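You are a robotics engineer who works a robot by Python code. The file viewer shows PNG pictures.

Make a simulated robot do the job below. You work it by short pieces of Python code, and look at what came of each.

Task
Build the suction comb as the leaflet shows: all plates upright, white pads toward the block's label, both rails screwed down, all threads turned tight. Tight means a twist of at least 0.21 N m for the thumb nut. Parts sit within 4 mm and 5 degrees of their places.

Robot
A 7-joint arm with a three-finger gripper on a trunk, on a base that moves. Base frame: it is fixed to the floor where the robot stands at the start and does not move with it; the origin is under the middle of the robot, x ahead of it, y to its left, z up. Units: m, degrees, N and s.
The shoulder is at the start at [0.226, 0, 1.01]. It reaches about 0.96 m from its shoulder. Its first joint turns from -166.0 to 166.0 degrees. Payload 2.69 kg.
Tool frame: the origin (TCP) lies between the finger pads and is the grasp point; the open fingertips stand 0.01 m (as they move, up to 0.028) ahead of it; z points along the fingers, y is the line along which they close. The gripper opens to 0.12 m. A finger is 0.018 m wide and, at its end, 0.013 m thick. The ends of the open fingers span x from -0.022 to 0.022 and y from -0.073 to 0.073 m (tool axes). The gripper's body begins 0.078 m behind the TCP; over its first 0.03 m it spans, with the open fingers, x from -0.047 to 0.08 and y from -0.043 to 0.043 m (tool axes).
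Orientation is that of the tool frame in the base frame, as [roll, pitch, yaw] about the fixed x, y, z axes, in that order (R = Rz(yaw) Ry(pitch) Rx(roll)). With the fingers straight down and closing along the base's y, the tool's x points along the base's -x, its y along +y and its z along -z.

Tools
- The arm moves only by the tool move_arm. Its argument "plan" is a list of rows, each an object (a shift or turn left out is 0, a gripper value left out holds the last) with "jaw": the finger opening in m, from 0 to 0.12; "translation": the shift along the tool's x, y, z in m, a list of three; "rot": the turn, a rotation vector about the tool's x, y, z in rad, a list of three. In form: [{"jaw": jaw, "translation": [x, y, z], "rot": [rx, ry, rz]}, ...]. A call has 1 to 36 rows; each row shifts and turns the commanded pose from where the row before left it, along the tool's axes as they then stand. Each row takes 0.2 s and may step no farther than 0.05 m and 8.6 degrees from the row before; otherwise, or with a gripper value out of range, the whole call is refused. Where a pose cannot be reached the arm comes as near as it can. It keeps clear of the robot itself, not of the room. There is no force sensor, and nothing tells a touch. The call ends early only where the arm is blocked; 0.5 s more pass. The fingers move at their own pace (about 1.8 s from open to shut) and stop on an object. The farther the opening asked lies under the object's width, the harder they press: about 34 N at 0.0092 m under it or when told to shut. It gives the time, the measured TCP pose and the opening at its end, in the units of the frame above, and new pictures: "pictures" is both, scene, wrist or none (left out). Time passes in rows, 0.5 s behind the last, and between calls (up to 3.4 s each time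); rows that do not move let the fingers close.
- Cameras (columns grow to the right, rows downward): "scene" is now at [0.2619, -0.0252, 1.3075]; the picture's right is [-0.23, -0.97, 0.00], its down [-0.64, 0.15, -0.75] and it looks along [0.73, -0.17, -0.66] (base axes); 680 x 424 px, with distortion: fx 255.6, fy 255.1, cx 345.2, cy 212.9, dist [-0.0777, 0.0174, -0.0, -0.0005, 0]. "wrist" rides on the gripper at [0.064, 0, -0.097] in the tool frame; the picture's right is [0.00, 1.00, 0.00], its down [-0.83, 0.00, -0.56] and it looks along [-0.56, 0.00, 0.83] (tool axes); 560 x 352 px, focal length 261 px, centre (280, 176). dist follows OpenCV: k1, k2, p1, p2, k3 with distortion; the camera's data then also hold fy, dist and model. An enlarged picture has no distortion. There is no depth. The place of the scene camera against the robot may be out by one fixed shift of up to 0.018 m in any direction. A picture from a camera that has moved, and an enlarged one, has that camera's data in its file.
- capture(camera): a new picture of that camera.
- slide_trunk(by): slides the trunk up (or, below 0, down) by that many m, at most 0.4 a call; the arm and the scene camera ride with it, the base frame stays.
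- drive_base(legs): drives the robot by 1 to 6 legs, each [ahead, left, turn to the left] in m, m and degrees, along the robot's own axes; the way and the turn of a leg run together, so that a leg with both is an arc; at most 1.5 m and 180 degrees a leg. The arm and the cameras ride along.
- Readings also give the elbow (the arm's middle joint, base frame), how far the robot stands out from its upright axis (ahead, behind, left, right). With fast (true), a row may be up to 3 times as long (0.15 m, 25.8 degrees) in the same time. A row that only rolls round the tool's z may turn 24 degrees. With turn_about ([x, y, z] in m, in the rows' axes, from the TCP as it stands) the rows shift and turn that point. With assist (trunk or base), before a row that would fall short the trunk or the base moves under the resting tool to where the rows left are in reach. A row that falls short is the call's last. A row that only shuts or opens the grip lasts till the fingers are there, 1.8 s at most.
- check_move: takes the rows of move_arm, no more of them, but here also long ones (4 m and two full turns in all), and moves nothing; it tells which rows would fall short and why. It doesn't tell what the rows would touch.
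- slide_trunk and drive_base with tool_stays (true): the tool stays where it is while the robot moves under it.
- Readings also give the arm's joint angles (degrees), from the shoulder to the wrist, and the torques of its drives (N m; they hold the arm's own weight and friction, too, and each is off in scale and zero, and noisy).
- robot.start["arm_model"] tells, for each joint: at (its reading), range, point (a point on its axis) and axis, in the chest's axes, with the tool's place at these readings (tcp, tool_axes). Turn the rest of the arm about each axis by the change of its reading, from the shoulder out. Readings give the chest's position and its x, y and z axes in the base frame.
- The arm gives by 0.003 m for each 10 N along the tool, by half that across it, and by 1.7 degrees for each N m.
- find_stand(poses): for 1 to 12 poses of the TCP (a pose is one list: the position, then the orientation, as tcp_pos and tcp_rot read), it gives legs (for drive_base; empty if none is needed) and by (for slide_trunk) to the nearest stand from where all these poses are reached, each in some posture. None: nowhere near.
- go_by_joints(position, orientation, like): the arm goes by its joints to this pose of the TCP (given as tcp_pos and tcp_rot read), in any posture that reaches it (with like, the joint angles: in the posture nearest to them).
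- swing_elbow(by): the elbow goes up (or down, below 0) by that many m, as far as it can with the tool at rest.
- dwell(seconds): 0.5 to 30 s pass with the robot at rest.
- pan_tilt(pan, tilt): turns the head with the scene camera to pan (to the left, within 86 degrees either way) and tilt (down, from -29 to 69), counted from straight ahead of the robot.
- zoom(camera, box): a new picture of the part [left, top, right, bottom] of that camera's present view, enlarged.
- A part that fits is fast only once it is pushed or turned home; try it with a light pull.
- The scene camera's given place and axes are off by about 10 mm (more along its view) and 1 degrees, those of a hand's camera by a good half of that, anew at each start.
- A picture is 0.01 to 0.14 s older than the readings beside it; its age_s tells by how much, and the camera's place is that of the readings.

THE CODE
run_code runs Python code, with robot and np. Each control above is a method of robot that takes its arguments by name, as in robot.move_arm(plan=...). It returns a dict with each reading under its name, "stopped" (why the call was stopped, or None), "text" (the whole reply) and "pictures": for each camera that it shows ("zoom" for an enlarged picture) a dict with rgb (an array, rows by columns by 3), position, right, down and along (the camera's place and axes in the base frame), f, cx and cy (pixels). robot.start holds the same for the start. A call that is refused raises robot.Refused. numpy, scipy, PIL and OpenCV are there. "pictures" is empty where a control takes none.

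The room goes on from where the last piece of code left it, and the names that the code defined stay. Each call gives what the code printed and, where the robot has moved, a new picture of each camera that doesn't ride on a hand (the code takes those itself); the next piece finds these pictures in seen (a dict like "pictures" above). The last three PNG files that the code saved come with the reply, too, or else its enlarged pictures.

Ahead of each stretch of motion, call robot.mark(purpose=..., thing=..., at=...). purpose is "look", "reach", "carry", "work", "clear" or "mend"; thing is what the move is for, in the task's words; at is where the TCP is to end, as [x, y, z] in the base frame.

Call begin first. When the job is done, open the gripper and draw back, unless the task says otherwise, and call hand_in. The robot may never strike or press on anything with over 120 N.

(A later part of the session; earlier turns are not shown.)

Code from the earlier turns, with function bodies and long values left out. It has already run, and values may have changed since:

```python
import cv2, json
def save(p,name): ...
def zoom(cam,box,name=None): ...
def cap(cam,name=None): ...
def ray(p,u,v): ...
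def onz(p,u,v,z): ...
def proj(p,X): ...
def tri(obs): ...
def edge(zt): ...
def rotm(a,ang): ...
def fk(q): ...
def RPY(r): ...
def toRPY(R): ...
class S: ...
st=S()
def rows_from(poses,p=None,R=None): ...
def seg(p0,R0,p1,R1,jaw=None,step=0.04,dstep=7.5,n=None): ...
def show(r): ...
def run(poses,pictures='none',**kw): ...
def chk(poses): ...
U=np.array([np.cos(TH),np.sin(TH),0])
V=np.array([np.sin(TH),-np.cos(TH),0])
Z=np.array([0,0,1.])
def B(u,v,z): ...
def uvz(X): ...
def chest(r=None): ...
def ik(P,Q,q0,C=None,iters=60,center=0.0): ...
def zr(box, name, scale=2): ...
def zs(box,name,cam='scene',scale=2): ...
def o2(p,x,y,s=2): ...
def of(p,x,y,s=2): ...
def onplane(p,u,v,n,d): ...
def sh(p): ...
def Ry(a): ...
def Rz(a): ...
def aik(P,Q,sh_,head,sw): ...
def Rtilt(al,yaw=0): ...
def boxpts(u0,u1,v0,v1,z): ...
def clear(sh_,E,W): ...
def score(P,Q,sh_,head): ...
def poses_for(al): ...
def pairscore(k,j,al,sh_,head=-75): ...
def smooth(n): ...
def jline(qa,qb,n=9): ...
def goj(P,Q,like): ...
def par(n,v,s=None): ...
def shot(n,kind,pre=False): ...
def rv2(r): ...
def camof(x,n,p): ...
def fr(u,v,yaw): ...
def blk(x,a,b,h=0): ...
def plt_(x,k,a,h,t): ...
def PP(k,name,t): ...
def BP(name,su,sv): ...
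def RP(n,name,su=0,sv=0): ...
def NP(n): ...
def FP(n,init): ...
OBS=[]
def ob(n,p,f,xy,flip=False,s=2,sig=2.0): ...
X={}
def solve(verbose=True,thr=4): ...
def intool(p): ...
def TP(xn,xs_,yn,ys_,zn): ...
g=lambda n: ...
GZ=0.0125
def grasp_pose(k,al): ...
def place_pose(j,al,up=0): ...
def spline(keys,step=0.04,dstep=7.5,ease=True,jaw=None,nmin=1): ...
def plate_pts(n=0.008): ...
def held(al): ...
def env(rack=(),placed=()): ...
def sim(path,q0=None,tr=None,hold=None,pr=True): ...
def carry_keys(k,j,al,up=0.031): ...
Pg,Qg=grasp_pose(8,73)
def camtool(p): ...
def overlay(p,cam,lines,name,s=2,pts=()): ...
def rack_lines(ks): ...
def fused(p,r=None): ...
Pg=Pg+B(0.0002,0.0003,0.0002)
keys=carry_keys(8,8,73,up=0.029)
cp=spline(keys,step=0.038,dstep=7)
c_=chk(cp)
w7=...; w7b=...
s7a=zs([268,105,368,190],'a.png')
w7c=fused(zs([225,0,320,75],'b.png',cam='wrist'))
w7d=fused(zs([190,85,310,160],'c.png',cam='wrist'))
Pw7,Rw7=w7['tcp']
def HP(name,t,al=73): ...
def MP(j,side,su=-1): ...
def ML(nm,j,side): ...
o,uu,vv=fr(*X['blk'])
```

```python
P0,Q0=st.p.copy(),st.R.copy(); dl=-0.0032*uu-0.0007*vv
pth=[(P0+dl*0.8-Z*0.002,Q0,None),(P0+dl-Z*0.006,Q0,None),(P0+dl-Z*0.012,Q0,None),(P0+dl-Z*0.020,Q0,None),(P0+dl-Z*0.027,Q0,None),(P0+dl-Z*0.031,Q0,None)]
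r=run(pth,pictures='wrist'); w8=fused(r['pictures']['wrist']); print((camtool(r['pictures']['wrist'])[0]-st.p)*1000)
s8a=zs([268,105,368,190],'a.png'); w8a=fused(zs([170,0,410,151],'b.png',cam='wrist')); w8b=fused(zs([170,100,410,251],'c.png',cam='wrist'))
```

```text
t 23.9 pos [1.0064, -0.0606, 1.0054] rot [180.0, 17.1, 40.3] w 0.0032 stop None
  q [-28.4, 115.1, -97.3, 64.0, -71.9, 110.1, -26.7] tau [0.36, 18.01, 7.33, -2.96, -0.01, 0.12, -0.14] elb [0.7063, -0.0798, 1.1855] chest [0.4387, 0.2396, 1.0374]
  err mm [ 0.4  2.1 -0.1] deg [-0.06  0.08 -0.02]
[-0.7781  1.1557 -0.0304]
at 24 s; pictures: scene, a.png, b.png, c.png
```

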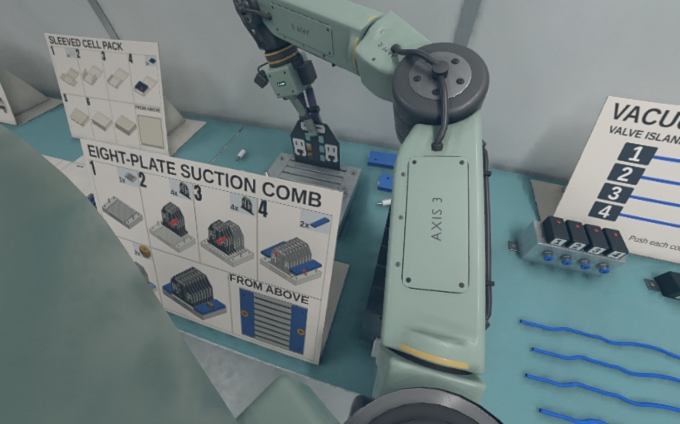

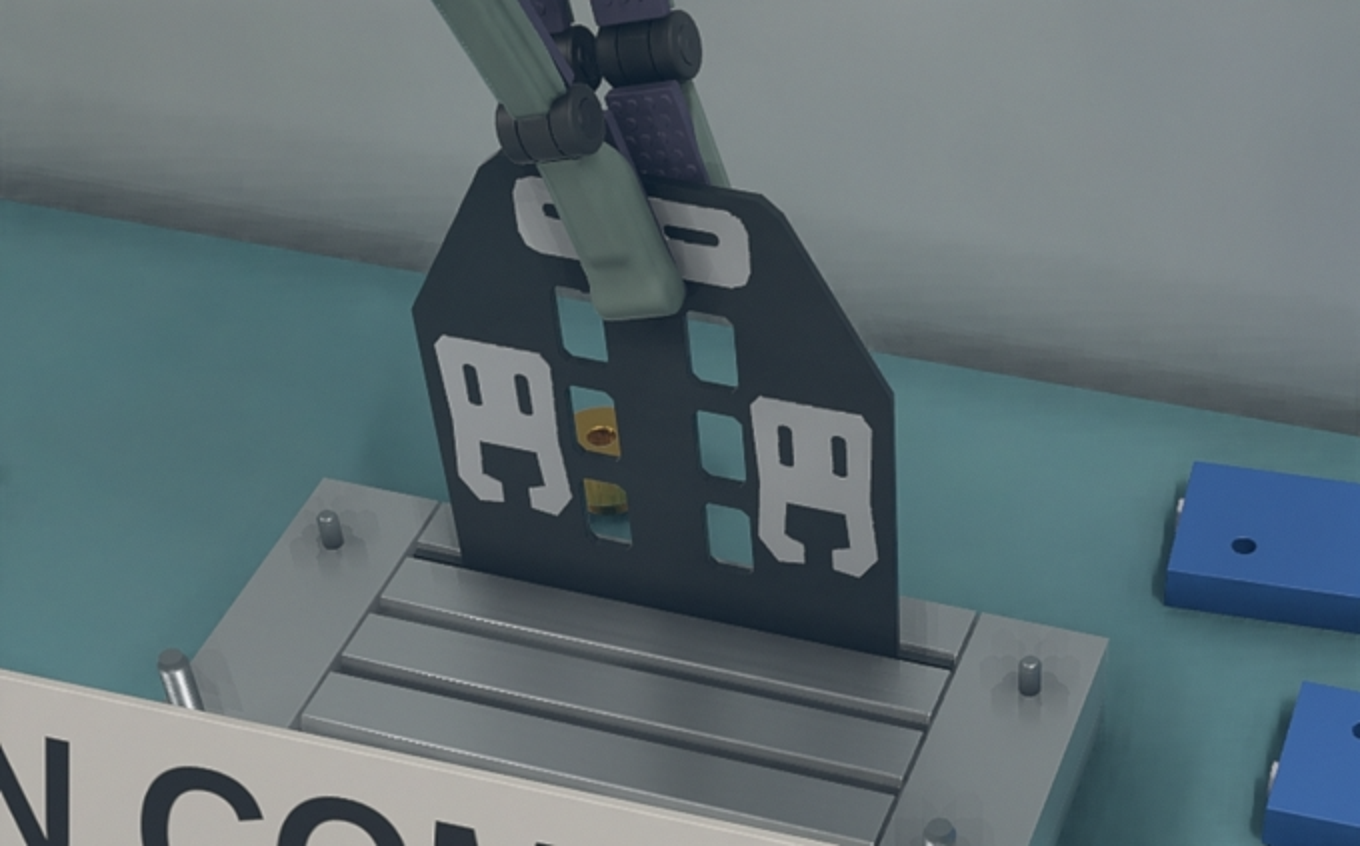

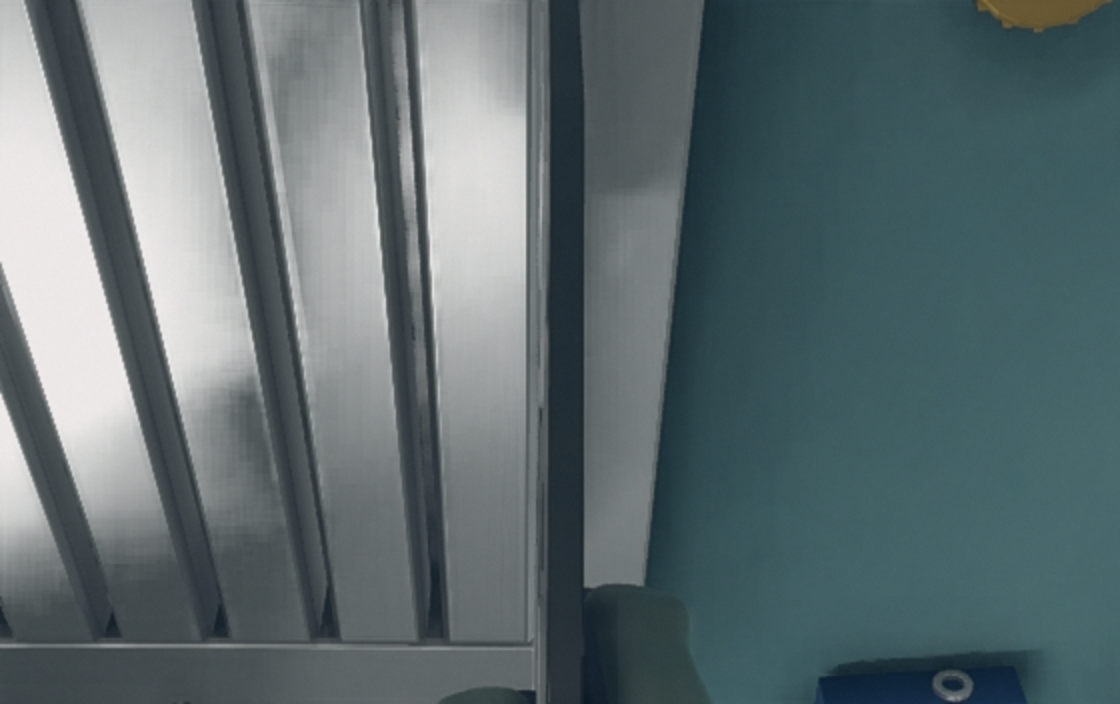

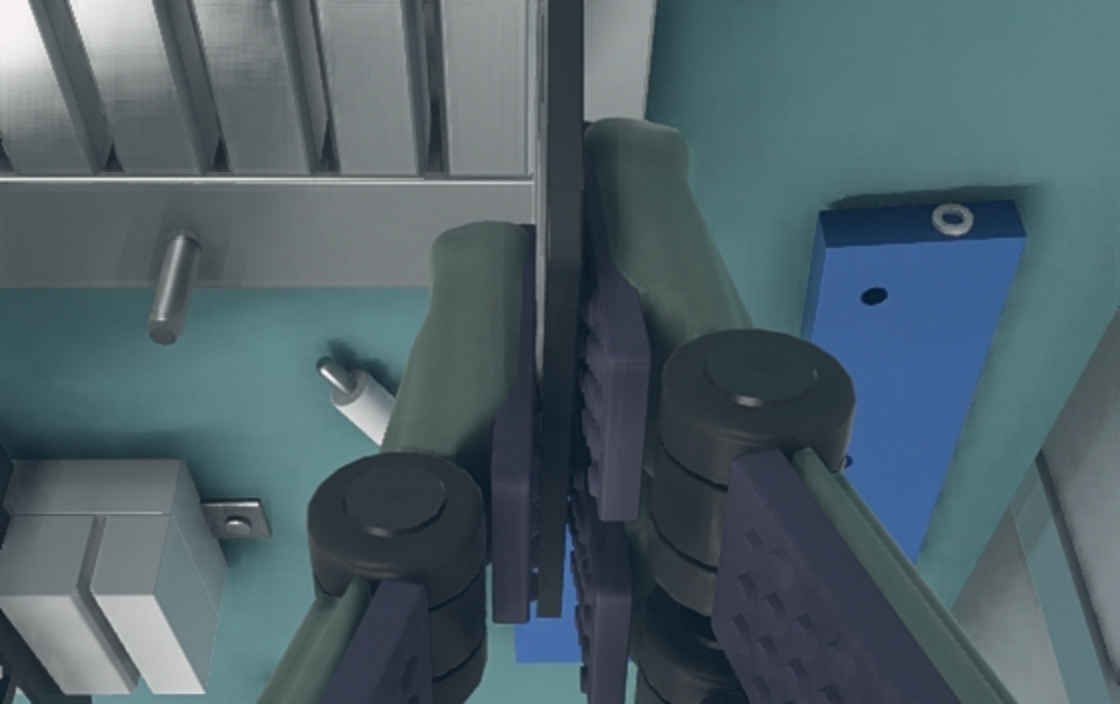

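```python
def plate_in_scene(p,j,pts,shotn='s7'):
    cam=camof(X,shotn,s7a); cam.update({k:p[k] for k in ('f','cx','cy')}); o,uu,vv=fr(*X['blk']); c=blk(X,0,(j-4.5)*0.024-g('T')/2)
    for xy in pts:
        d=onplane(*o2(cam,*xy),vv,c@vv)-c; print(xy,'along %.4f up %.4f'%(d@uu,d[2]), 'foot %.4f'%(d[2]-g('hsh')))
plate_in_scene(s8a,8,[(412,308),(892,394)])
r=run([(st.p-Z*0.004,st.R,None)],pictures='wrist'); print((camtool(r['pictures']['wrist'])[0]-st.p)*1000)
s9a=zs([268,105,368,190],'a.png'); w9b=fused(zoom('wrist',[170,100,410,251]))
def shift(a,b,box):
    l,t,r_,bb=box; A_=cv2.cvtColor(a['rgb'],cv2.COLOR_RGB2GRAY).astype(np.float32); B_=cv2.cvtColor(b['rgb'],cv2.COLOR_RGB2GRAY).astype(np.float32)
    l,t,r_,bb=[v//2 for v in box]; m=25; l0,t0=max(0,l-m),max(0,t-m)
    res=cv2.matchTemplate(B_[t0:bb+m,l0:r_+m],A_[t:bb,l:r_],cv2.TM_CCOEFF_NORMED); y,x=np.unravel_index(res.argmax(),res.shape)
    def sub(v,i): return 0 if i in (0,len(v)-1) else 0.5*(v[i-1]-v[i+1])/(v[i-1]-2*v[i]+v[i+1])
    return np.round([2*(x+sub(res[y],x)+l0-l),2*(y+sub(res[:,x],y)+t0-t),res.max()],2)
print('pad L',shift(s8a,s9a,(430,330,570,520)),'pad R',shift(s8a,s9a,(745,390,885,580)),'pin',shift(s8a,s9a,(1000,630,1110,710)),'finger',shift(s8a,s9a,(490,80,610,170)))
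```

```text
(412, 308) along 0.0624 up 0.0815 foot -0.0207
(892, 394) along -0.0628 up 0.0831 foot -0.0191
t 24.6 pos [1.0063, -0.0606, 1.0053] rot [179.9, 17.1, 40.2] w 0.0032 stop None
  q [-28.4, 115.1, -97.3, 64.0, -72.0, 110.1, -26.7] tau [0.02, 13.14, 4.53, -1.92, 0.19, -0.23, -0.13] elb [0.7063, -0.0798, 1.1855] chest [0.4373, 0.2407, 1.0371]
  err mm [0.3 2.1 3.8] deg [-0.14  0.01 -0.09]
[-0.8067  1.279   3.8642]
pad L [-0.11  0.78  0.99] pad R [-0.22  0.76  0.99] pin [-0.25  0.1   0.99] finger [-0.15  1.65  0.99]
at 25 s; pictures: scene, a.png
```

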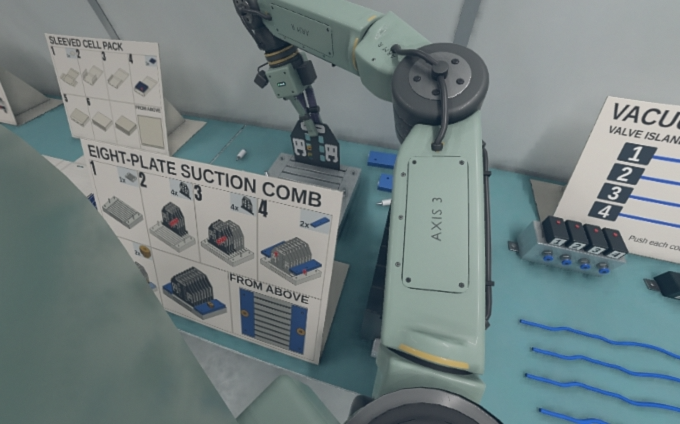

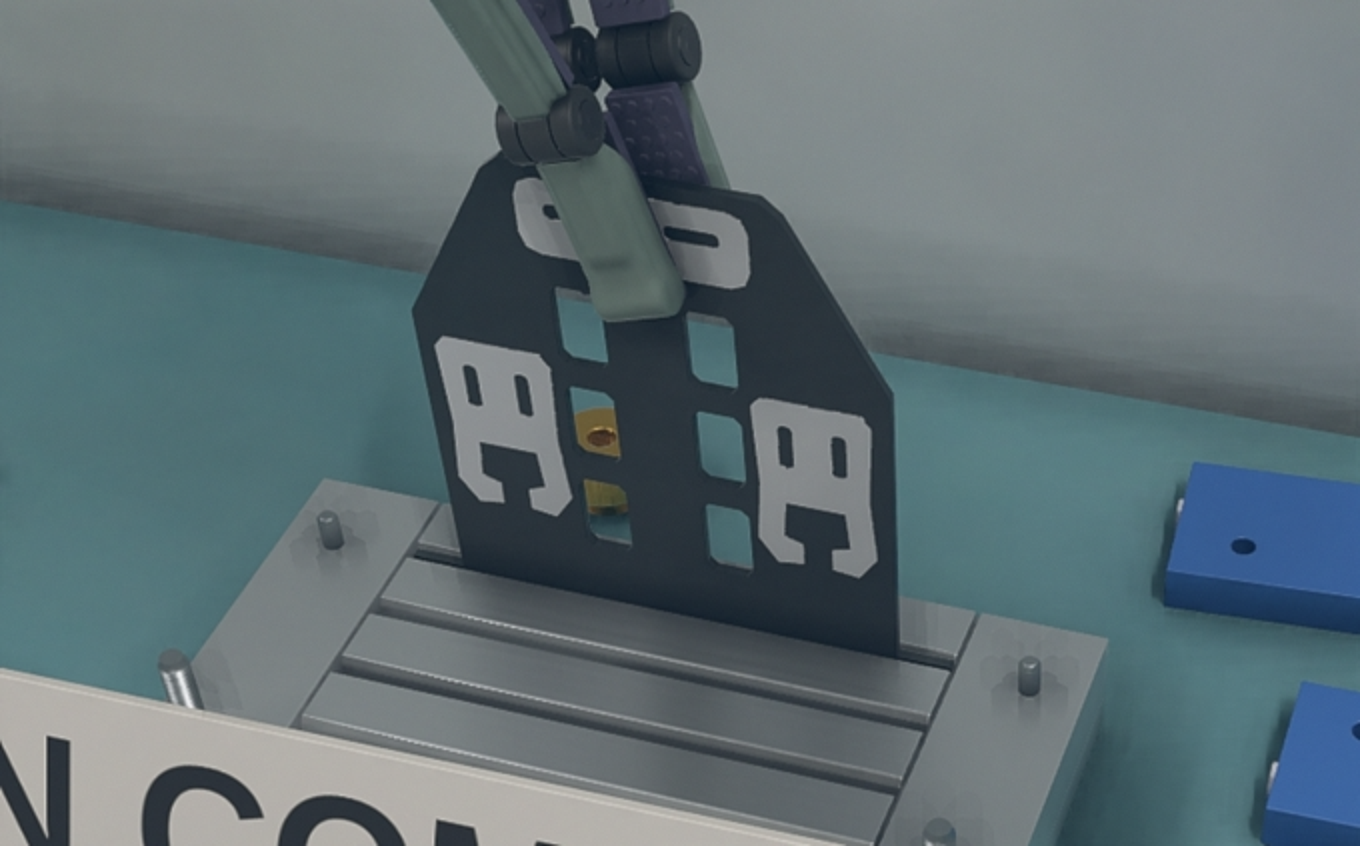

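```python
SD=0.020
print('cmd seat vs model',uvz(st.p+Z*0.005-place_pose(8,73)[0]))
print('grasp cmd vs model',uvz(Pg-grasp_pose(8,73)[0]))
PL8=(st.p+Z*0.005,st.R.copy(),73); GR8=(Pg.copy(),Qg.copy())
def return_keys(P0,Q0,k,al,back=0.045):
    Pg,Qg=grasp_pose(k,al); a,b=uvz(P0),uvz(Pg); a0=np.degrees(np.arctan2(Q0[:,2]@U,-Q0[2,2]))
    vm=max(0.53,b[1]+0.02)
    return [(P0,Q0),(P0+Z*0.04-U*0.012,Q0),(B(0.60,a[1]-0.25*(a[1]-vm),1.07),Rtilt(a0+14)),(B(0.45,vm+0.15*(a[1]-vm),1.07),Rtilt(a0+48)),(B(0.335,b[1]+0.003,1.005),Rtilt(al-8,1)),(Pg-back*Qg[:,2],Qg)]
tr=env(range(1,8),[8])
tips=np.array([[x,y,z] for x in (-.022,.022) for y in (-.019,.019) for z in (0.028,-0.02)])
rp_=spline(return_keys(st.p+Z*0.004,st.R,7,76),step=0.045,dstep=8); q,_=sim(rp_,tr=tr,hold=tips)
Pn,Qn=grasp_pose(7,76); Pn=Pn-0.045*Qn[:,2]; c,A=chest(); s_=c+A@np.array([0.1,0,0]); qn=aik(Pn,Qn,s_,-76.9,[70])[0][0]
q1,_=sim(rp_[:2],pr=False); 
for t in np.linspace(0,1,11):
    qq=q1+(qn-q1)*t; p,R,pts,_=fk(qq); P=c+A@p; print(uvz(P),round(tr.query(P+tips@(A@R).T)[0].min(),3))
```

```text
cmd seat vs model [-0.002   0.0003 -0.0017]
grasp cmd vs model [ 0.0012 -0.     -0.0012]
[0.7261 0.6947 1.0283]  -17 [-29 117 -97  62 -72 112 -29] e0.0000 elb [0.49 0.51 1.19] arm 0.032 hand 0.063 part 0.019
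[0.6981 0.691  1.0557]  -16 [-23 119 -94  65 -69 113 -29] e0.0000 elb [0.46 0.5  1.21] arm 0.041 hand 0.091 part 0.019
[0.6587 0.679  1.0648]  -11 [-12 121 -88  75 -66 109 -28] e0.0000 elb [0.4  0.49 1.22] arm 0.049 hand 0.104 part 0.031
[0.6192 0.6648 1.0693]   -6 [ -1 121 -82  84 -63 105 -28] e0.0000 elb [0.34 0.48 1.23] arm 0.052 hand 0.124 part 0.065
[0.5805 0.6479 1.07  ]    0 [ 10 119 -76  92 -60 101 -28] e0.0000 elb [0.29 0.46 1.22] arm 0.055 hand 0.152 part 0.099
[0.5443 0.6263 1.07  ]    7 [ 21 115 -70 100 -57  97 -29] e0.0000 elb [0.23 0.43 1.2 ] arm 0.059 hand 0.140 part 0.091
[0.5116 0.6041 1.07  ]   15 [ 30 110 -65 105 -55  95 -31] e0.0000 elb [0.18 0.39 1.17] arm 0.063 hand 0.126 part 0.068
[0.4818 0.5842 1.07  ]   22 [ 38 104 -61 109 -52  93 -34] e0.0000 elb [0.15 0.36 1.14] arm 0.067 hand 0.121 part 0.056
[0.4537 0.5685 1.07  ]   30 [ 44  98 -58 112 -50  93 -37] e0.0000 elb [0.12 0.33 1.1 ] arm 0.071 hand 0.116 part 0.046
[0.4261 0.5573 1.0676]   38 [ 49  91 -56 112 -47  93 -40] e0.0000 elb [0.1  0.31 1.07] arm 0.073 hand 0.111 part 0.038
[0.3988 0.5474 1.0595]   45 [ 53  85 -56 112 -45  94 -44] e0.0000 elb [0.1  0.28 1.02] arm 0.075 hand 0.110 part 0.029
[0.3734 0.5388 1.0466]   53 [ 56  78 -57 111 -43  95 -48] e0.0000 elb [0.09 0.26 0.98] arm 0.066 hand 0.108 part 0.030
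[0.3515 0.5319 1.0291]   60 [ 59  72 -58 110 -42  96 -52] e0.0000 elb [0.1  0.24 0.94] arm 0.026 hand 0.101 part 0.028
[0.3357 0.5275 1.0066]   68 [ 62  65 -60 108 -40  98 -56] e0.0000 elb [0.11 0.23 0.9 ] arm -0.009 hand 0.072 part 0.022
[0.3279 0.5255 0.9679]   74 [ 64  58 -63 107 -41  99 -60] e0.0000 elb [0.13 0.21 0.86] arm -0.027 hand 0.030 part 0.020
[0.3263 0.5253 0.949 ]   76 [ 65  55 -65 106 -42 100 -62] e0.0000 elb [0.14 0.21 0.84] arm -0.036 hand 0.016 part 0.016
[0.6981 0.6911 1.0557] 0.019
[0.6418 0.6978 1.023 ] 0.026
[0.5876 0.6943 0.9942] 0.059
[0.5374 0.6821 0.9699] 0.077
[0.4927 0.6634 0.9509] 0.057
[0.4542 0.6404 0.9375] 0.037
[0.4218 0.6155 0.9299] 0.01
[0.3944 0.5905 0.9278] 0.021
[0.3707 0.5669 0.9308] 0.016
[0.349  0.5454 0.9383] 0.006
[0.3275 0.5259 0.9493] 0.016
at 25 s; pictures: none, as the robot has not moved
```

```python
def handpts(w=0.018):
    o=[[x,y,z] for x in (-.022,0,.022) for y in (-w/2-.015,w/2+.015) for z in (0.028,0.005,-0.02)]
    o+=[[x,y,z] for x in (-.05,.04) for y in (-.043,0,.043) for z in (-0.08,-0.12)]+[[0.085,y,-0.11] for y in (-.02,.02)]
    return np.array(o)
def jcheck(qa,qb,tr,hold,pr=False):
    c,A=chest(); s_=c+A@np.array([0.1,0,0]); cl=[];zs_=[];ca=[]; t_=np.linspace(0,1,15)[:,None]
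    for t in np.linspace(0,1,31):
        qq=qa+(qb-qa)*t; p,R,pts,_=fk(qq); P=c+A@p; pts=pts@A.T+c; E,W=pts[3],pts[5]; cl.append(tr.query(P+hold@(A@R).T)[0].min()); zs_.append(P[2])
        ca.append(min(tr.query(s_+(E-s_)*t_)[0].min()-0.06,tr.query(E+(W-E)*t_)[0].min()-0.048))
        if pr and round(t*30)%3==0: print(uvz(P),round(cl[-1],3))
    return round(min(cl[1:]),3),round(min(ca),3),round(min(zs_[0],zs_[-1])-min(zs_),3)
for n in (2,4,6,8):
    q1,_=sim(rp_[:n],pr=False)
    for dz,al in [(0.06,76),(0.09,76),(0.12,76),(0.09,66)]:
        Pn,Qn=grasp_pose(7,76); Pn=Pn-0.055*U+Z*dz; Qn=Rtilt(al,1.3); qn=aik(Pn,Qn,s_,-76.9,[70])[0][0]
        print(n,dz,al,jcheck(q1,qn,tr,handpts()))
```

```text
2 0.06 76 (np.float64(0.004), np.float64(0.041), np.float64(0.036))
2 0.09 76 (np.float64(0.008), np.float64(0.041), np.float64(0.047))
2 0.12 76 (np.float64(0.021), np.float64(0.041), np.float64(0.057))
2 0.09 66 (np.float64(0.016), np.float64(0.041), np.float64(0.037))
4 0.06 76 (np.float64(0.003), np.float64(0.052), np.float64(0.016))
4 0.09 76 (np.float64(0.004), np.float64(0.052), np.float64(0.027))
4 0.12 76 (np.float64(0.016), np.float64(0.052), np.float64(0.041))
4 0.09 66 (np.float64(0.012), np.float64(0.052), np.float64(0.02))
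6 0.06 76 (np.float64(0.004), np.float64(0.059), np.float64(0.002))
6 0.09 76 (np.float64(0.002), np.float64(0.059), np.float64(0.013))
6 0.12 76 (np.float64(0.008), np.float64(0.059), np.float64(0.027))
6 0.09 66 (np.float64(0.008), np.float64(0.059), np.float64(0.008))
8 0.06 76 (np.float64(0.004), np.float64(0.067), np.float64(0.0))
8 0.09 76 (np.float64(0.007), np.float64(0.067), np.float64(0.002))
8 0.12 76 (np.float64(0.016), np.float64(0.067), np.float64(0.016))
8 0.09 66 (np.float64(0.007), np.float64(0.067), np.float64(0.001))
at 25 s; pictures: none, as the robot has not moved
```

```python
for n in (2,3,4):
    q1,_=sim(rp_[:n],pr=False)
    for du,dv,dz,al in [(0.06,0.03,0.07,76),(0.06,0.05,0.08,72),(0.075,0.03,0.09,72),(0.06,0.03,0.11,70),(0.06,0.04,0.10,68)]:
        Pn,Qn=grasp_pose(7,76); Pn=Pn-du*U+dv*V+Z*dz; Qn=Rtilt(al,1.3); qn=aik(Pn,Qn,s_,-76.9,[68])[0][0]
        print(n,du,dv,dz,al,jcheck(q1,qn,tr,handpts()),np.round(qn))
```

```text
2 0.06 0.03 0.07 76 (np.float64(0.021), np.float64(0.041), np.float64(0.035)) [  65.  109. -102.   99.    4.   85. -104.]
2 0.06 0.05 0.08 72 (np.float64(0.022), np.float64(0.041), np.float64(0.035)) [  63.  110. -101.   96.    2.   85. -101.]
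2 0.075 0.03 0.09 72 (np.float64(0.022), np.float64(0.041), np.float64(0.039)) [  66.  111. -100.   97.    2.   88. -101.]
2 0.06 0.03 0.11 70 (np.float64(0.022), np.float64(0.041), np.float64(0.047)) [ 67. 113. -97.  98.   3.  86. -99.]
2 0.06 0.04 0.1 68 (np.float64(0.022), np.float64(0.041), np.float64(0.04)) [ 65. 113. -97.  97.   0.  86. -99.]
3 0.06 0.03 0.07 76 (np.float64(0.019), np.float64(0.048), np.float64(0.025)) [  65.  109. -102.   99.    4.   85. -104.]
3 0.06 0.05 0.08 72 (np.float64(0.038), np.float64(0.048), np.float64(0.025)) [  63.  110. -101.   96.    2.   85. -101.]
3 0.075 0.03 0.09 72 (np.float64(0.032), np.float64(0.048), np.float64(0.029)) [  66.  111. -100.   97.    2.   88. -101.]
3 0.06 0.03 0.11 70 (np.float64(0.036), np.float64(0.048), np.float64(0.037)) [ 67. 113. -97.  98.   3.  86. -99.]
3 0.06 0.04 0.1 68 (np.float64(0.039), np.float64(0.048), np.float64(0.031)) [ 65. 113. -97.  97.   0.  86. -99.]
4 0.06 0.03 0.07 76 (np.float64(0.015), np.float64(0.052), np.float64(0.016)) [  65.  109. -102.   99.    4.   85. -104.]
4 0.06 0.05 0.08 72 (np.float64(0.035), np.float64(0.052), np.float64(0.016)) [  63.  110. -101.   96.    2.   85. -101.]
4 0.075 0.03 0.09 72 (np.float64(0.029), np.float64(0.052), np.float64(0.021)) [  66.  111. -100.   97.    2.   88. -101.]
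4 0.06 0.03 0.11 70 (np.float64(0.033), np.float64(0.052), np.float64(0.029)) [ 67. 113. -97.  98.   3.  86. -99.]
4 0.06 0.04 0.1 68 (np.float64(0.037), np.float64(0.052), np.float64(0.023)) [ 65. 113. -97.  97.   0.  86. -99.]
at 25 s; pictures: none, as the robot has not moved
```

```python
def hover_pose(k,al):
    Pn,Qn=grasp_pose(k,al); return Pn-0.065*U+0.04*V+Z*0.095,Rtilt(al-6,np.degrees(X['rack'][3]))
def leave_path(relief=0.004):
    P0=st.p+Z*relief; Q0=st.R; a0=np.degrees(np.arctan2(Q0[:,2]@U,-Q0[2,2])); yw=np.degrees(X['blk'][2]); o,uu,vv=fr(*X['blk'])
    return [(P0,Q0,None),(P0,Q0,0.010),(P0+Z*0.018-uu*0.004,Q0,None),(P0+Z*0.044-uu*0.022,Rtilt(a0+2,yw),None),(P0+Z*0.056-uu*0.06-vv*0.004,Rtilt(a0+7,yw),0.018)]
def leave_and_return(k,al,placed,relief=0.004,dry=False):
    lp=leave_path(relief); tr=env(range(1,k+1),placed); q1,e=sim(lp,pr=False)
    Ph,Qh=hover_pose(k,al); c,A=chest(); s_=c+A@np.array([0.1,0,0]); qn=aik(Ph,Qh,s_,-76.9,[64])[0][0]
    jc=jcheck(q1,qn,tr,handpts()); print('joint way',jc,np.round(q1),np.round(qn),e)
    c_=chk(lp)
    if dry or jc[0]<0.015 or jc[1]<0.015 or jc[2]>0.046 or 'every row' not in c_['text']: print('NOT RUN'); return None
    robot.mark(purpose='clear',thing='plate in its slot',at=lp[-1][0].tolist()); r=run(lp)
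    if r['stopped']: return None
    robot.mark(purpose='reach',thing='next plate',at=grasp_pose(k,al)[0].tolist()); return goj(Ph,Qh,qn)
r=leave_and_return(7,76,[8],relief=0.0045)
if r:
    w10=fused(cap('wrist','c.png')); w10a=fused(zoom('wrist',[110,20,350,171])); shot('w10','w'); X['w10_t']=np.zeros(3); X['w10_r']=np.zeros(3)
    overlay(w10a,camof(X,'w10',w10a),rack_lines([5,6,7]),'a.png'); s10a=zs([268,105,368,190],'b.png')
```

```text
joint way (np.float64(0.033), np.float64(0.046), np.float64(0.029)) [-15. 120. -89.  71. -67. 109. -29.] [  64.  115. -102.   97.    4.   86. -103.] 2.9534322722007495e-06
every row is in reach
t 26.3 pos [0.9583, -0.0971, 1.0622] rot [179.9, 9.9, 40.8] w 0.0182 stop None
  q [-14.5, 119.5, -88.7, 72.1, -66.9, 108.5, -29.2] tau [-0.68, 17.57, 8.42, -3.89, -0.14, 0.31, -0.08] elb [0.6395, -0.1207, 1.2152] chest [0.4376, 0.2402, 1.0369]
  err mm [0.5 1.5 0.2] deg [-0.01 -0.14  0.41]
t 29.6 pos [0.5955, -0.2356, 1.0343] rot [-180.0, -70.0, 41.3] w 0.0182 stop None
  q [65.3, 110.6, -97.2, 96.8, 0.2, 86.3, -98.3] tau [-0.37, 15.05, 10.19, -2.73, 1.63, 0.14, -0.12] elb [0.2177, -0.0937, 1.1581] chest [0.4388, 0.2398, 1.0363]
  err mm [-0.8  0.6  1.2] deg [ 0.    0.   -0.01]
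at 30 s; pictures: scene, c.png, a.png, b.png
```

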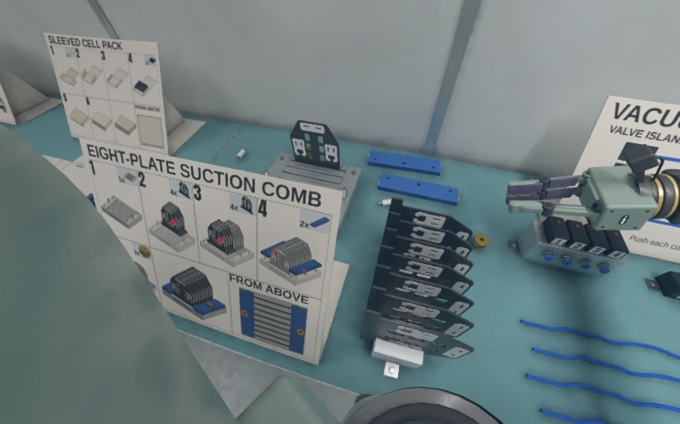

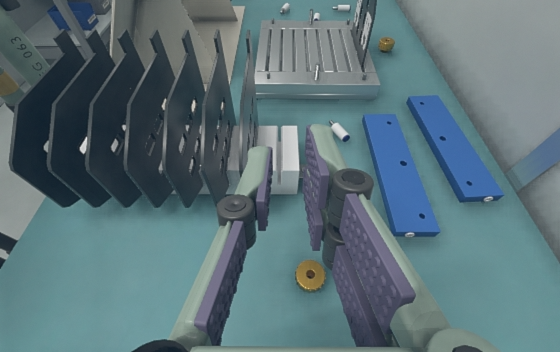

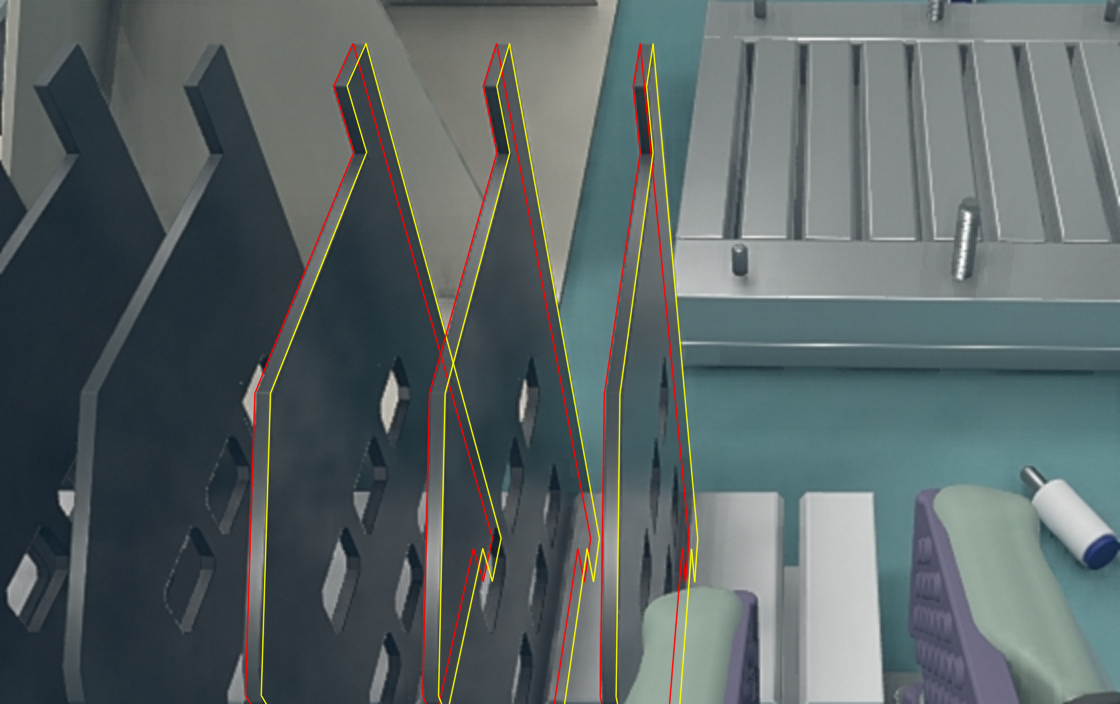

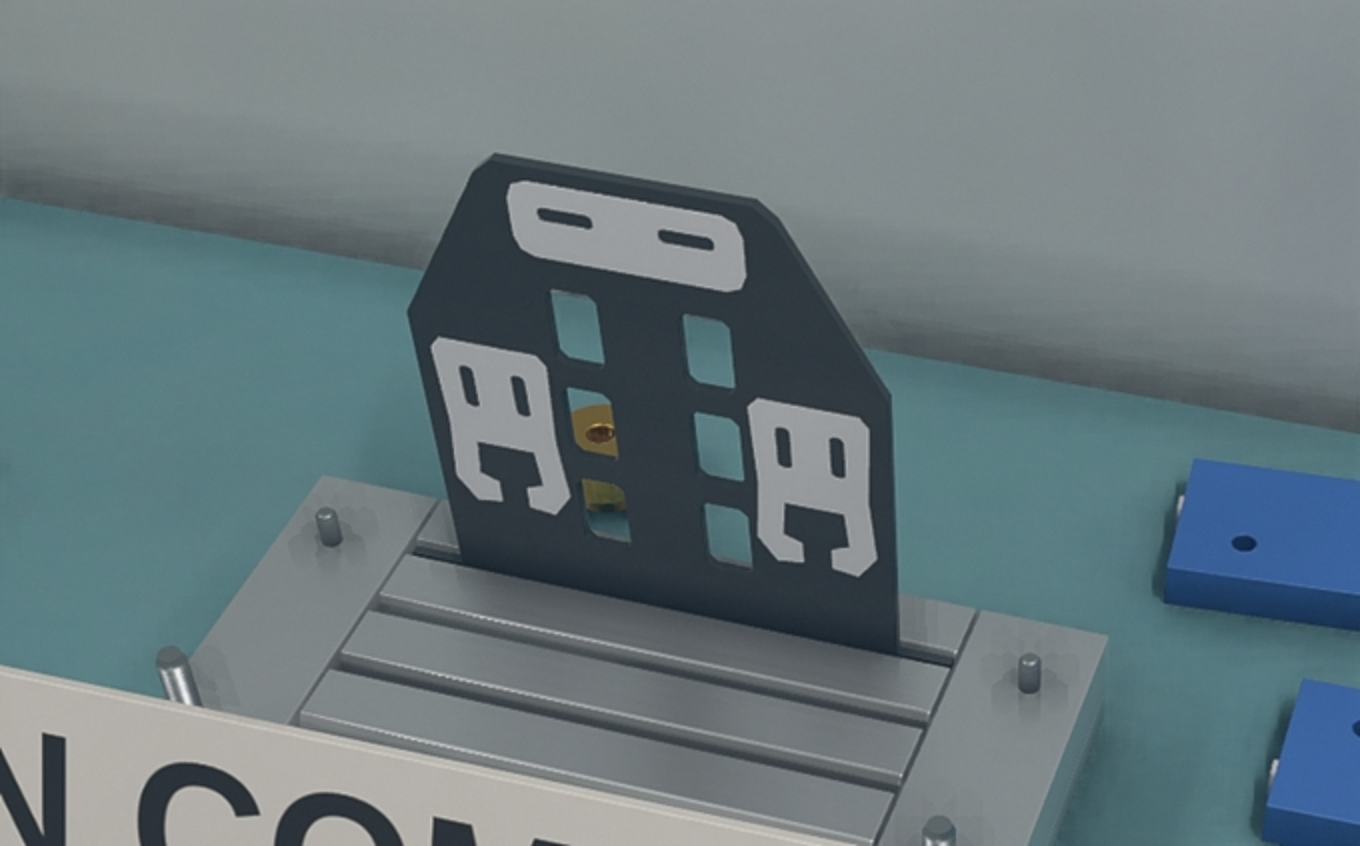

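```python
DPL=B(-0.0008,0.0002,-0.0005)
def approach_path(k,al):
    Pg,Qg=grasp_pose(k,al)
    return spline([(st.p,st.R),(Pg-0.056*Qg[:,2]+Z*0.028+V*0.006,Rtilt(al-1,np.degrees(X['rack'][3]))),(Pg-0.038*Qg[:,2]+Z*0.003,Qg),(Pg,Qg)],step=0.03)+[(Pg,Qg,0.0)]
def carry_keys(k,j,al,up=0.029):
    P0,Q0=grasp_pose(k,al); P1,Q1=place_pose(j,al,up); P1=P1+DPL; a,b=uvz(P0),uvz(P1); yw=np.degrees(X['blk'][2])
    vm=b[1]-0.006; zc=1.083 if j not in (4,5) else 1.088
    return [(P0,Q0),(P0+Z*0.05,Q0),(B(a[0]+0.025,a[1]+0.5*(vm-a[1]),1.048),Rtilt(al-28,yw)),(B(0.485,vm-0.008,zc),Rtilt(al-64,yw)),(B(0.62,b[1]-0.004,zc-0.01),Rtilt(al-87,yw)),(B(b[0]-0.018,b[1]-0.001,b[2]+0.014),Q1),(P1,Q1)]
def minclear(path,q0,tr,hold,skip=0):
    q=np.array(q0,float); c,A=chest(); s_=c+A@np.array([0.1,0,0]); t=np.linspace(0,1,15)[:,None]; ca=[];cp=[];ch=[];es=[];ez=[]
    for P,Q,_ in path:
        q,e,pts=ik(P,Q,q,(c,A)); E,W=pts[3],pts[5]; es.append(e); ez.append(E[2])
        ca.append(min(tr.query(s_+(E-s_)*t)[0].min()-0.06,tr.query(E+(W-E)*t)[0].min()-0.048)); cp.append(tr.query(P+hold@Q.T)[0].min()); ch.append(tr.query(P+handpts(0.004)@Q.T)[0].min())
    print('arm %.3f part'%min(ca),np.round(cp[skip:],3),'hand %.3f err %.4f elbow z %.2f'%(min(ch),max(es),min(ez)),np.round(q)); return q,min(ca),min(cp[skip:]),max(es)
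def hover_pics(j,al,tag):
    wa=fused(zoom('wrist',[170,0,410,151])); wb=fused(zoom('wrist',[170,100,410,251])); shot(tag,'w'); X[tag+'_t']=np.zeros(3); X[tag+'_r']=np.zeros(3)
    P,R=wa['tcp']; o=plate_pts()[0]; hl=[(P+(held(al)(o)+np.array([0,t*0.0015,0]))@R.T,(255,255,0)) for t in (-1,1)]
    L=[([blk(X,a*g('BL'),b*g('BW')) for a,b in [(0.3,-1),(-1,-1),(-1,1),(0.3,1)]],(0,255,0))]
    for jj in range(1,j+1):
        c=(jj-4.5)*0.024; L.append(([blk(X,a*g('SL'),c+b*g('mw')) for a,b in [(0.4,-1),(-1,-1),(-1,1),(0.4,1)]],(255,0,0)))
    cam=camof(X,tag,wa); overlay(wa,cam,L,'a.png',pts=[(P+held(al)(np.array([[g('wb'),g('hsh')]]))[0]@R.T,(255,255,0))])
    overlay(wb,camof(X,tag,wb),[],'b.png',pts=[(P+held(al)(np.array([[-g('wt'),g('H')]]))[0]@R.T,(255,255,0)),(BP('stud',-1,0)(X),(0,255,0)),(BP('pin',-1,-1)(X),(0,255,0))])
    return wa,wb
def pick_and_carry(k,j,al):
    placed=list(range(j+1,9)); ap=approach_path(k,al); tr=env(range(1,k),placed)
    q,ca,cp_,e=minclear(ap,st.last['joint angles'],tr,handpts(0.018)[:18])
    cp=spline(carry_keys(k,j,al),step=0.04,dstep=7.5); q,cb,cq,e2=minclear(cp,q,tr,held(al)(plate_pts()[1]),skip=1)
    if min(ca,cb)<0.005 or cq<0.007 or max(e,e2)>0.001: print('NOT RUN'); return None
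    robot.mark(purpose='reach',thing='next plate',at=ap[-1][0].tolist()); r=run(ap)
    if r['stopped'] or not 0.002<r['width']<0.005: print('bad grip'); return None
    c_=chk(cp)
    if 'every row' not in c_['text']: return None
    robot.mark(purpose='carry',thing='plate to its slot',at=(place_pose(j,al)[0]+DPL).tolist()); return run(cp)
r=pick_and_carry(7,7,76)
if r: wa,wb=hover_pics(7,76,'h7'); sa7=zs([268,105,368,190],'c.png')
```

```text
arm 0.026 part [0.061 0.043 0.026 0.009 0.008 0.008 0.008] hand 0.014 err 0.0000 elbow z 1.10 [  69.  102. -104.  112.   -4.   73. -105.]
arm 0.039 part [0.018 0.023 0.019 0.012 0.022 0.037 0.052 0.057 0.06  0.061 0.044 0.032 0.029 0.028 0.026 0.02  0.009] hand 0.007 err 0.0000 elbow z 1.11 [-25. 120. -96.  69. -66. 108. -25.]
t 32.1 pos [0.6197, -0.1642, 0.9389] rot [179.7, -76.0, 41.5] w 0.0032 stop None
  q [69.7, 98.1, -102.1, 112.4, -7.5, 73.8, -101.1] tau [-0.07, 12.77, 9.89, -0.26, 1.36, 0.26, -0.13] elb [0.1815, -0.0843, 1.0832] chest [0.4383, 0.239, 1.0384]
  err mm [-0.7 -0.4  0.8] deg [-0.05 -0.05 -0.1 ]
every row is in reach
t 36.2 pos [0.9908, -0.0431, 1.0387] rot [179.9, 13.8, 40.3] w 0.0032 stop None
  q [-25.0, 117.2, -91.7, 68.6, -69.5, 111.0, -23.5] tau [0.5, 18.99, 8.58, -3.64, -0.13, 0.33, -0.2] elb [0.6881, -0.0874, 1.2021] chest [0.4388, 0.2389, 1.0363]
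  err mm [-0.1  0.9  1.8] deg [ 0.06 -0.22 -0.09]
at 36 s; pictures: scene, a.png, b.png, c.png
```

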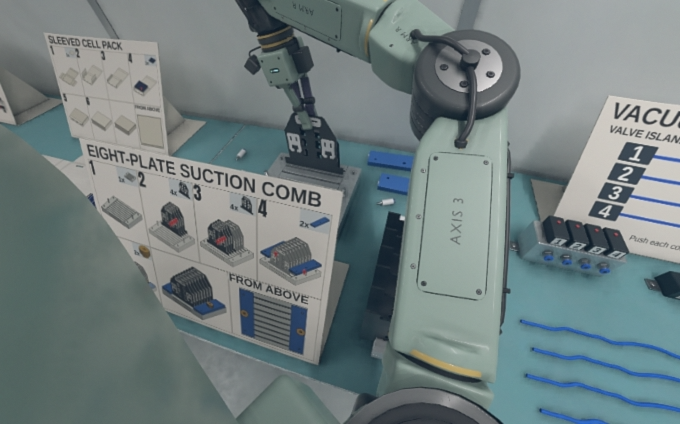

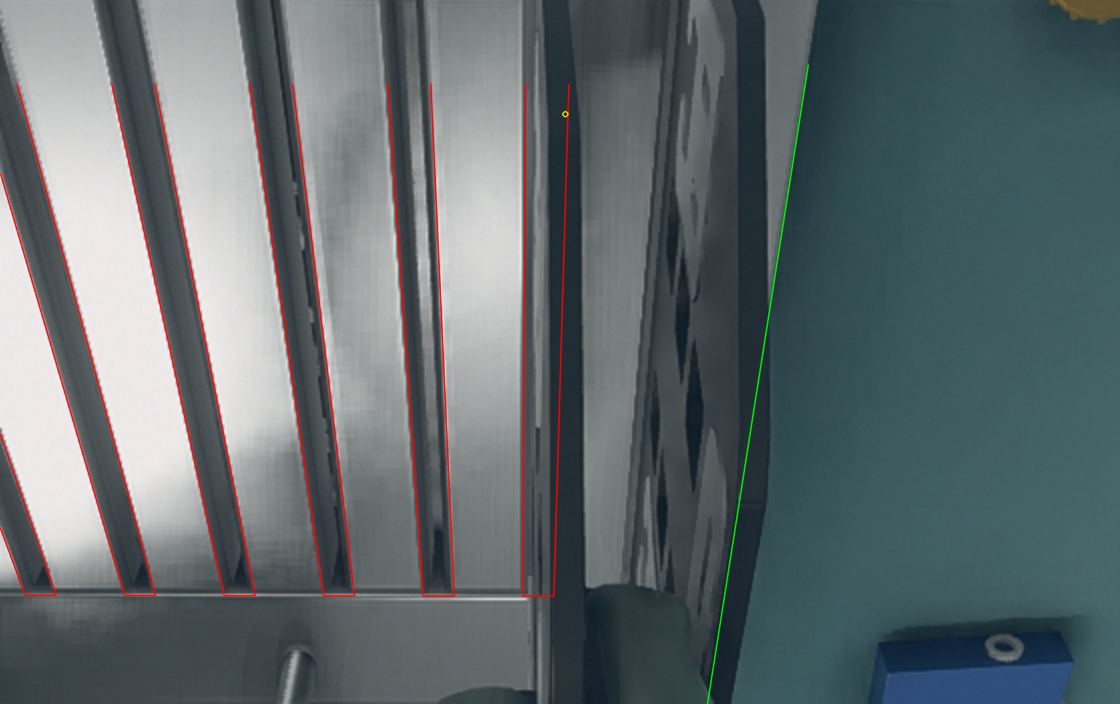

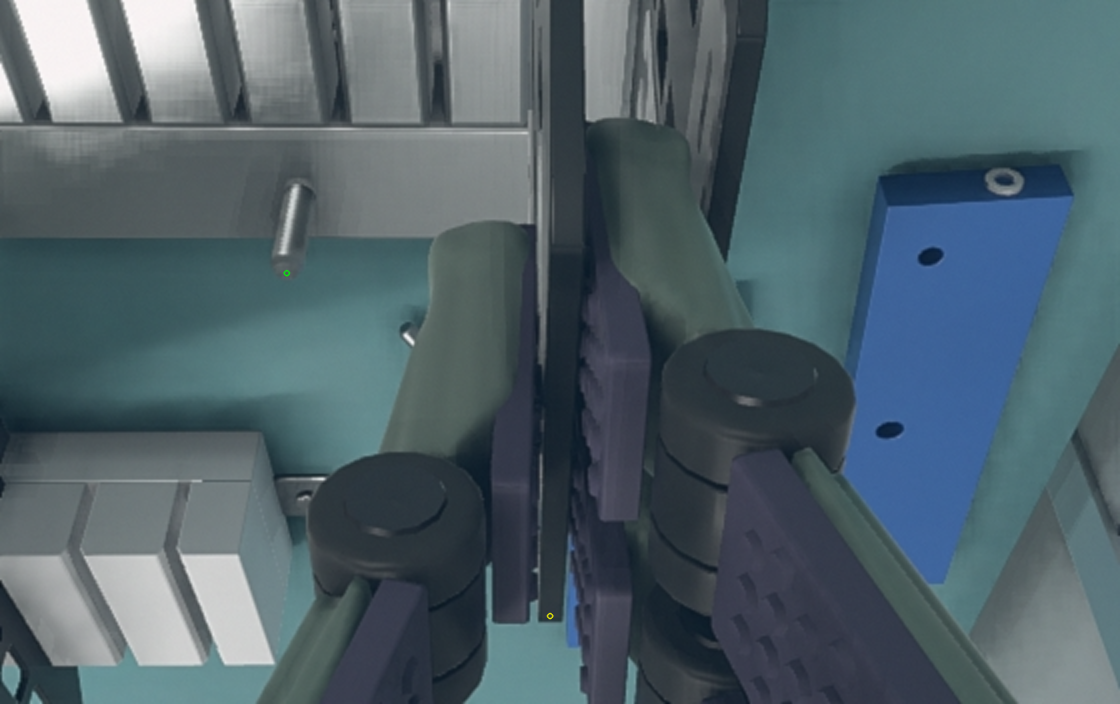

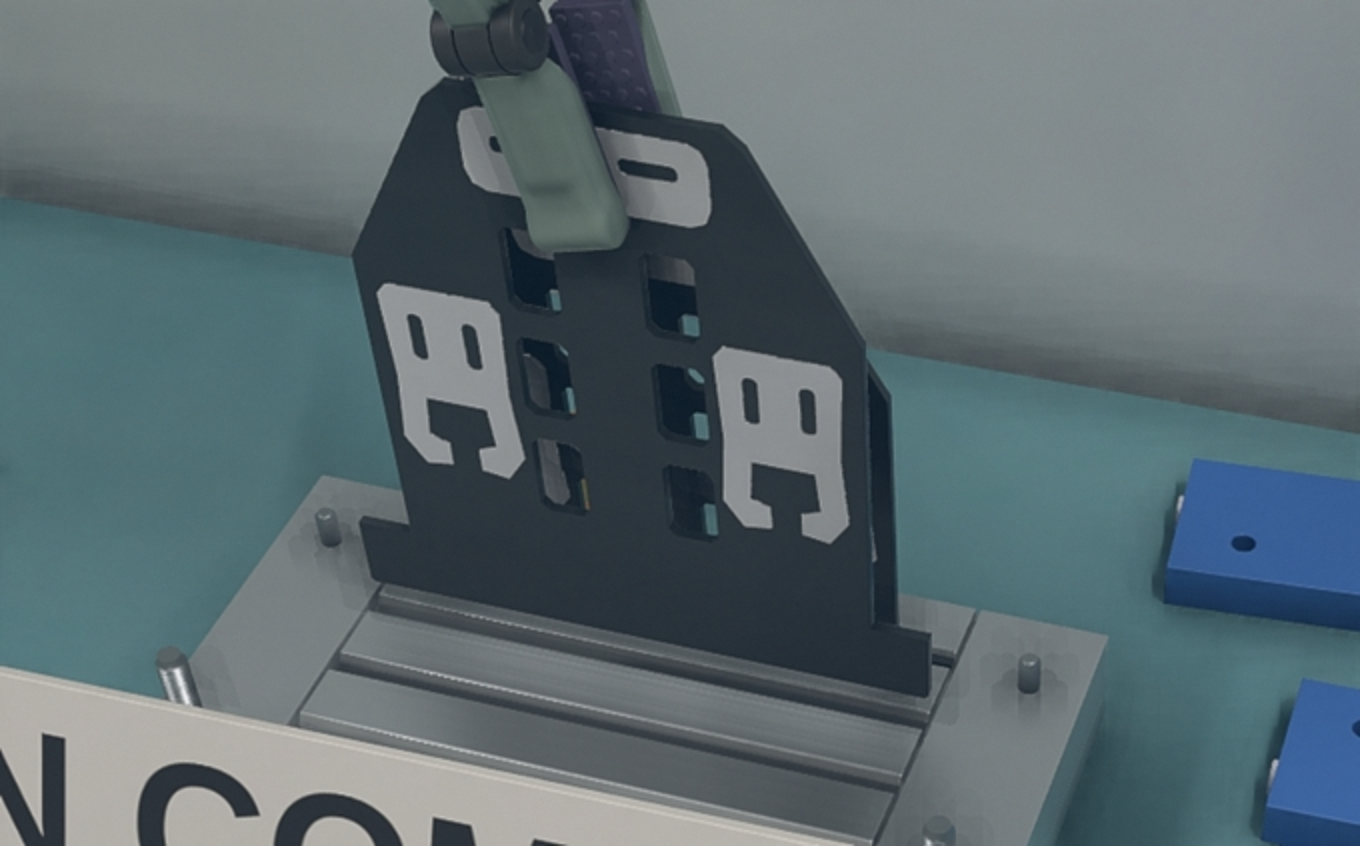

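```python
def scene_fix(p):
    # image shift of the static rail corner since picture s7a
    return shift(s7a,p,(1170,470,1290,600))[:2]
def plate_in_scene(p,j,pts,sh_=None):
    sh_=scene_fix(p) if sh_ is None else sh_
    cam=camof(X,'s7',s7a); cam.update({k:p[k] for k in ('f','cx','cy')}); o,uu,vv=fr(*X['blk']); c=blk(X,0,(j-4.5)*0.024-g('T')/2); out=[]
    for xy in pts:
        d=onplane(*o2(cam,*(np.array(xy)-sh_)),vv,c@vv)-c; out.append((d@uu,d[2])); print(xy,'along %.4f up %.4f'%(d@uu,d[2]))
    print('shift',sh_,'mean',np.mean(out,0))
plate_in_scene(sa7,7,[(371,580),(928,697)]); plate_in_scene(sa7,7,[(351,256),(864,345)])
```

```text
(371, 580) along 0.0764 up 0.0096
(928, 697) along -0.0790 up 0.0101
shift [-0.29 -1.83] mean [-0.0013  0.0099]
(351, 256) along 0.0614 up 0.1112
(864, 345) along -0.0645 up 0.1132
shift [-0.29 -1.83] mean [-0.0015  0.1122]
at 36 s; pictures: none, as the robot has not moved
```

```python
def insert(da,dc,gap):
    o,uu,vv=fr(*X['blk']); P0,Q0=st.p.copy(),st.R.copy(); dl=da*uu+dc*vv
    pth=[(P0+dl*0.8-Z*0.003,Q0,None),(P0+dl-Z*(gap-0.001),Q0,None),(P0+dl-Z*(gap+0.006),Q0,None),(P0+dl-Z*(gap+0.014),Q0,None),(P0+dl-Z*(gap+0.020),Q0,None),(P0+dl-Z*(gap+0.0238),Q0,None)]
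    r=run(pth,pictures='wrist'); ez=((camtool(r['pictures']['wrist'])[0][2]+r['tcp_pos'][2])/2-st.p[2]); print('pressed by mm',round(ez*1000,1)); return r,ez
r,ez=insert(0.0014,0,0.0099)
sb7=zs([268,105,368,190],'a.png')
```

```text
t 37.7 pos [0.9923, -0.0417, 1.0081] rot [179.7, 13.9, 40.4] w 0.0032 stop None
  q [-24.1, 115.1, -92.6, 71.6, -70.6, 108.2, -21.9] tau [1.1, 15.02, 6.18, -2.06, -0.12, 0.37, -0.14] elb [0.6867, -0.0964, 1.1866] chest [0.4385, 0.2393, 1.0366]
  err mm [0.3 1.4 4.9] deg [-0.16 -0.26  0.06]
pressed by mm 4.6
at 38 s; pictures: scene, a.png
```

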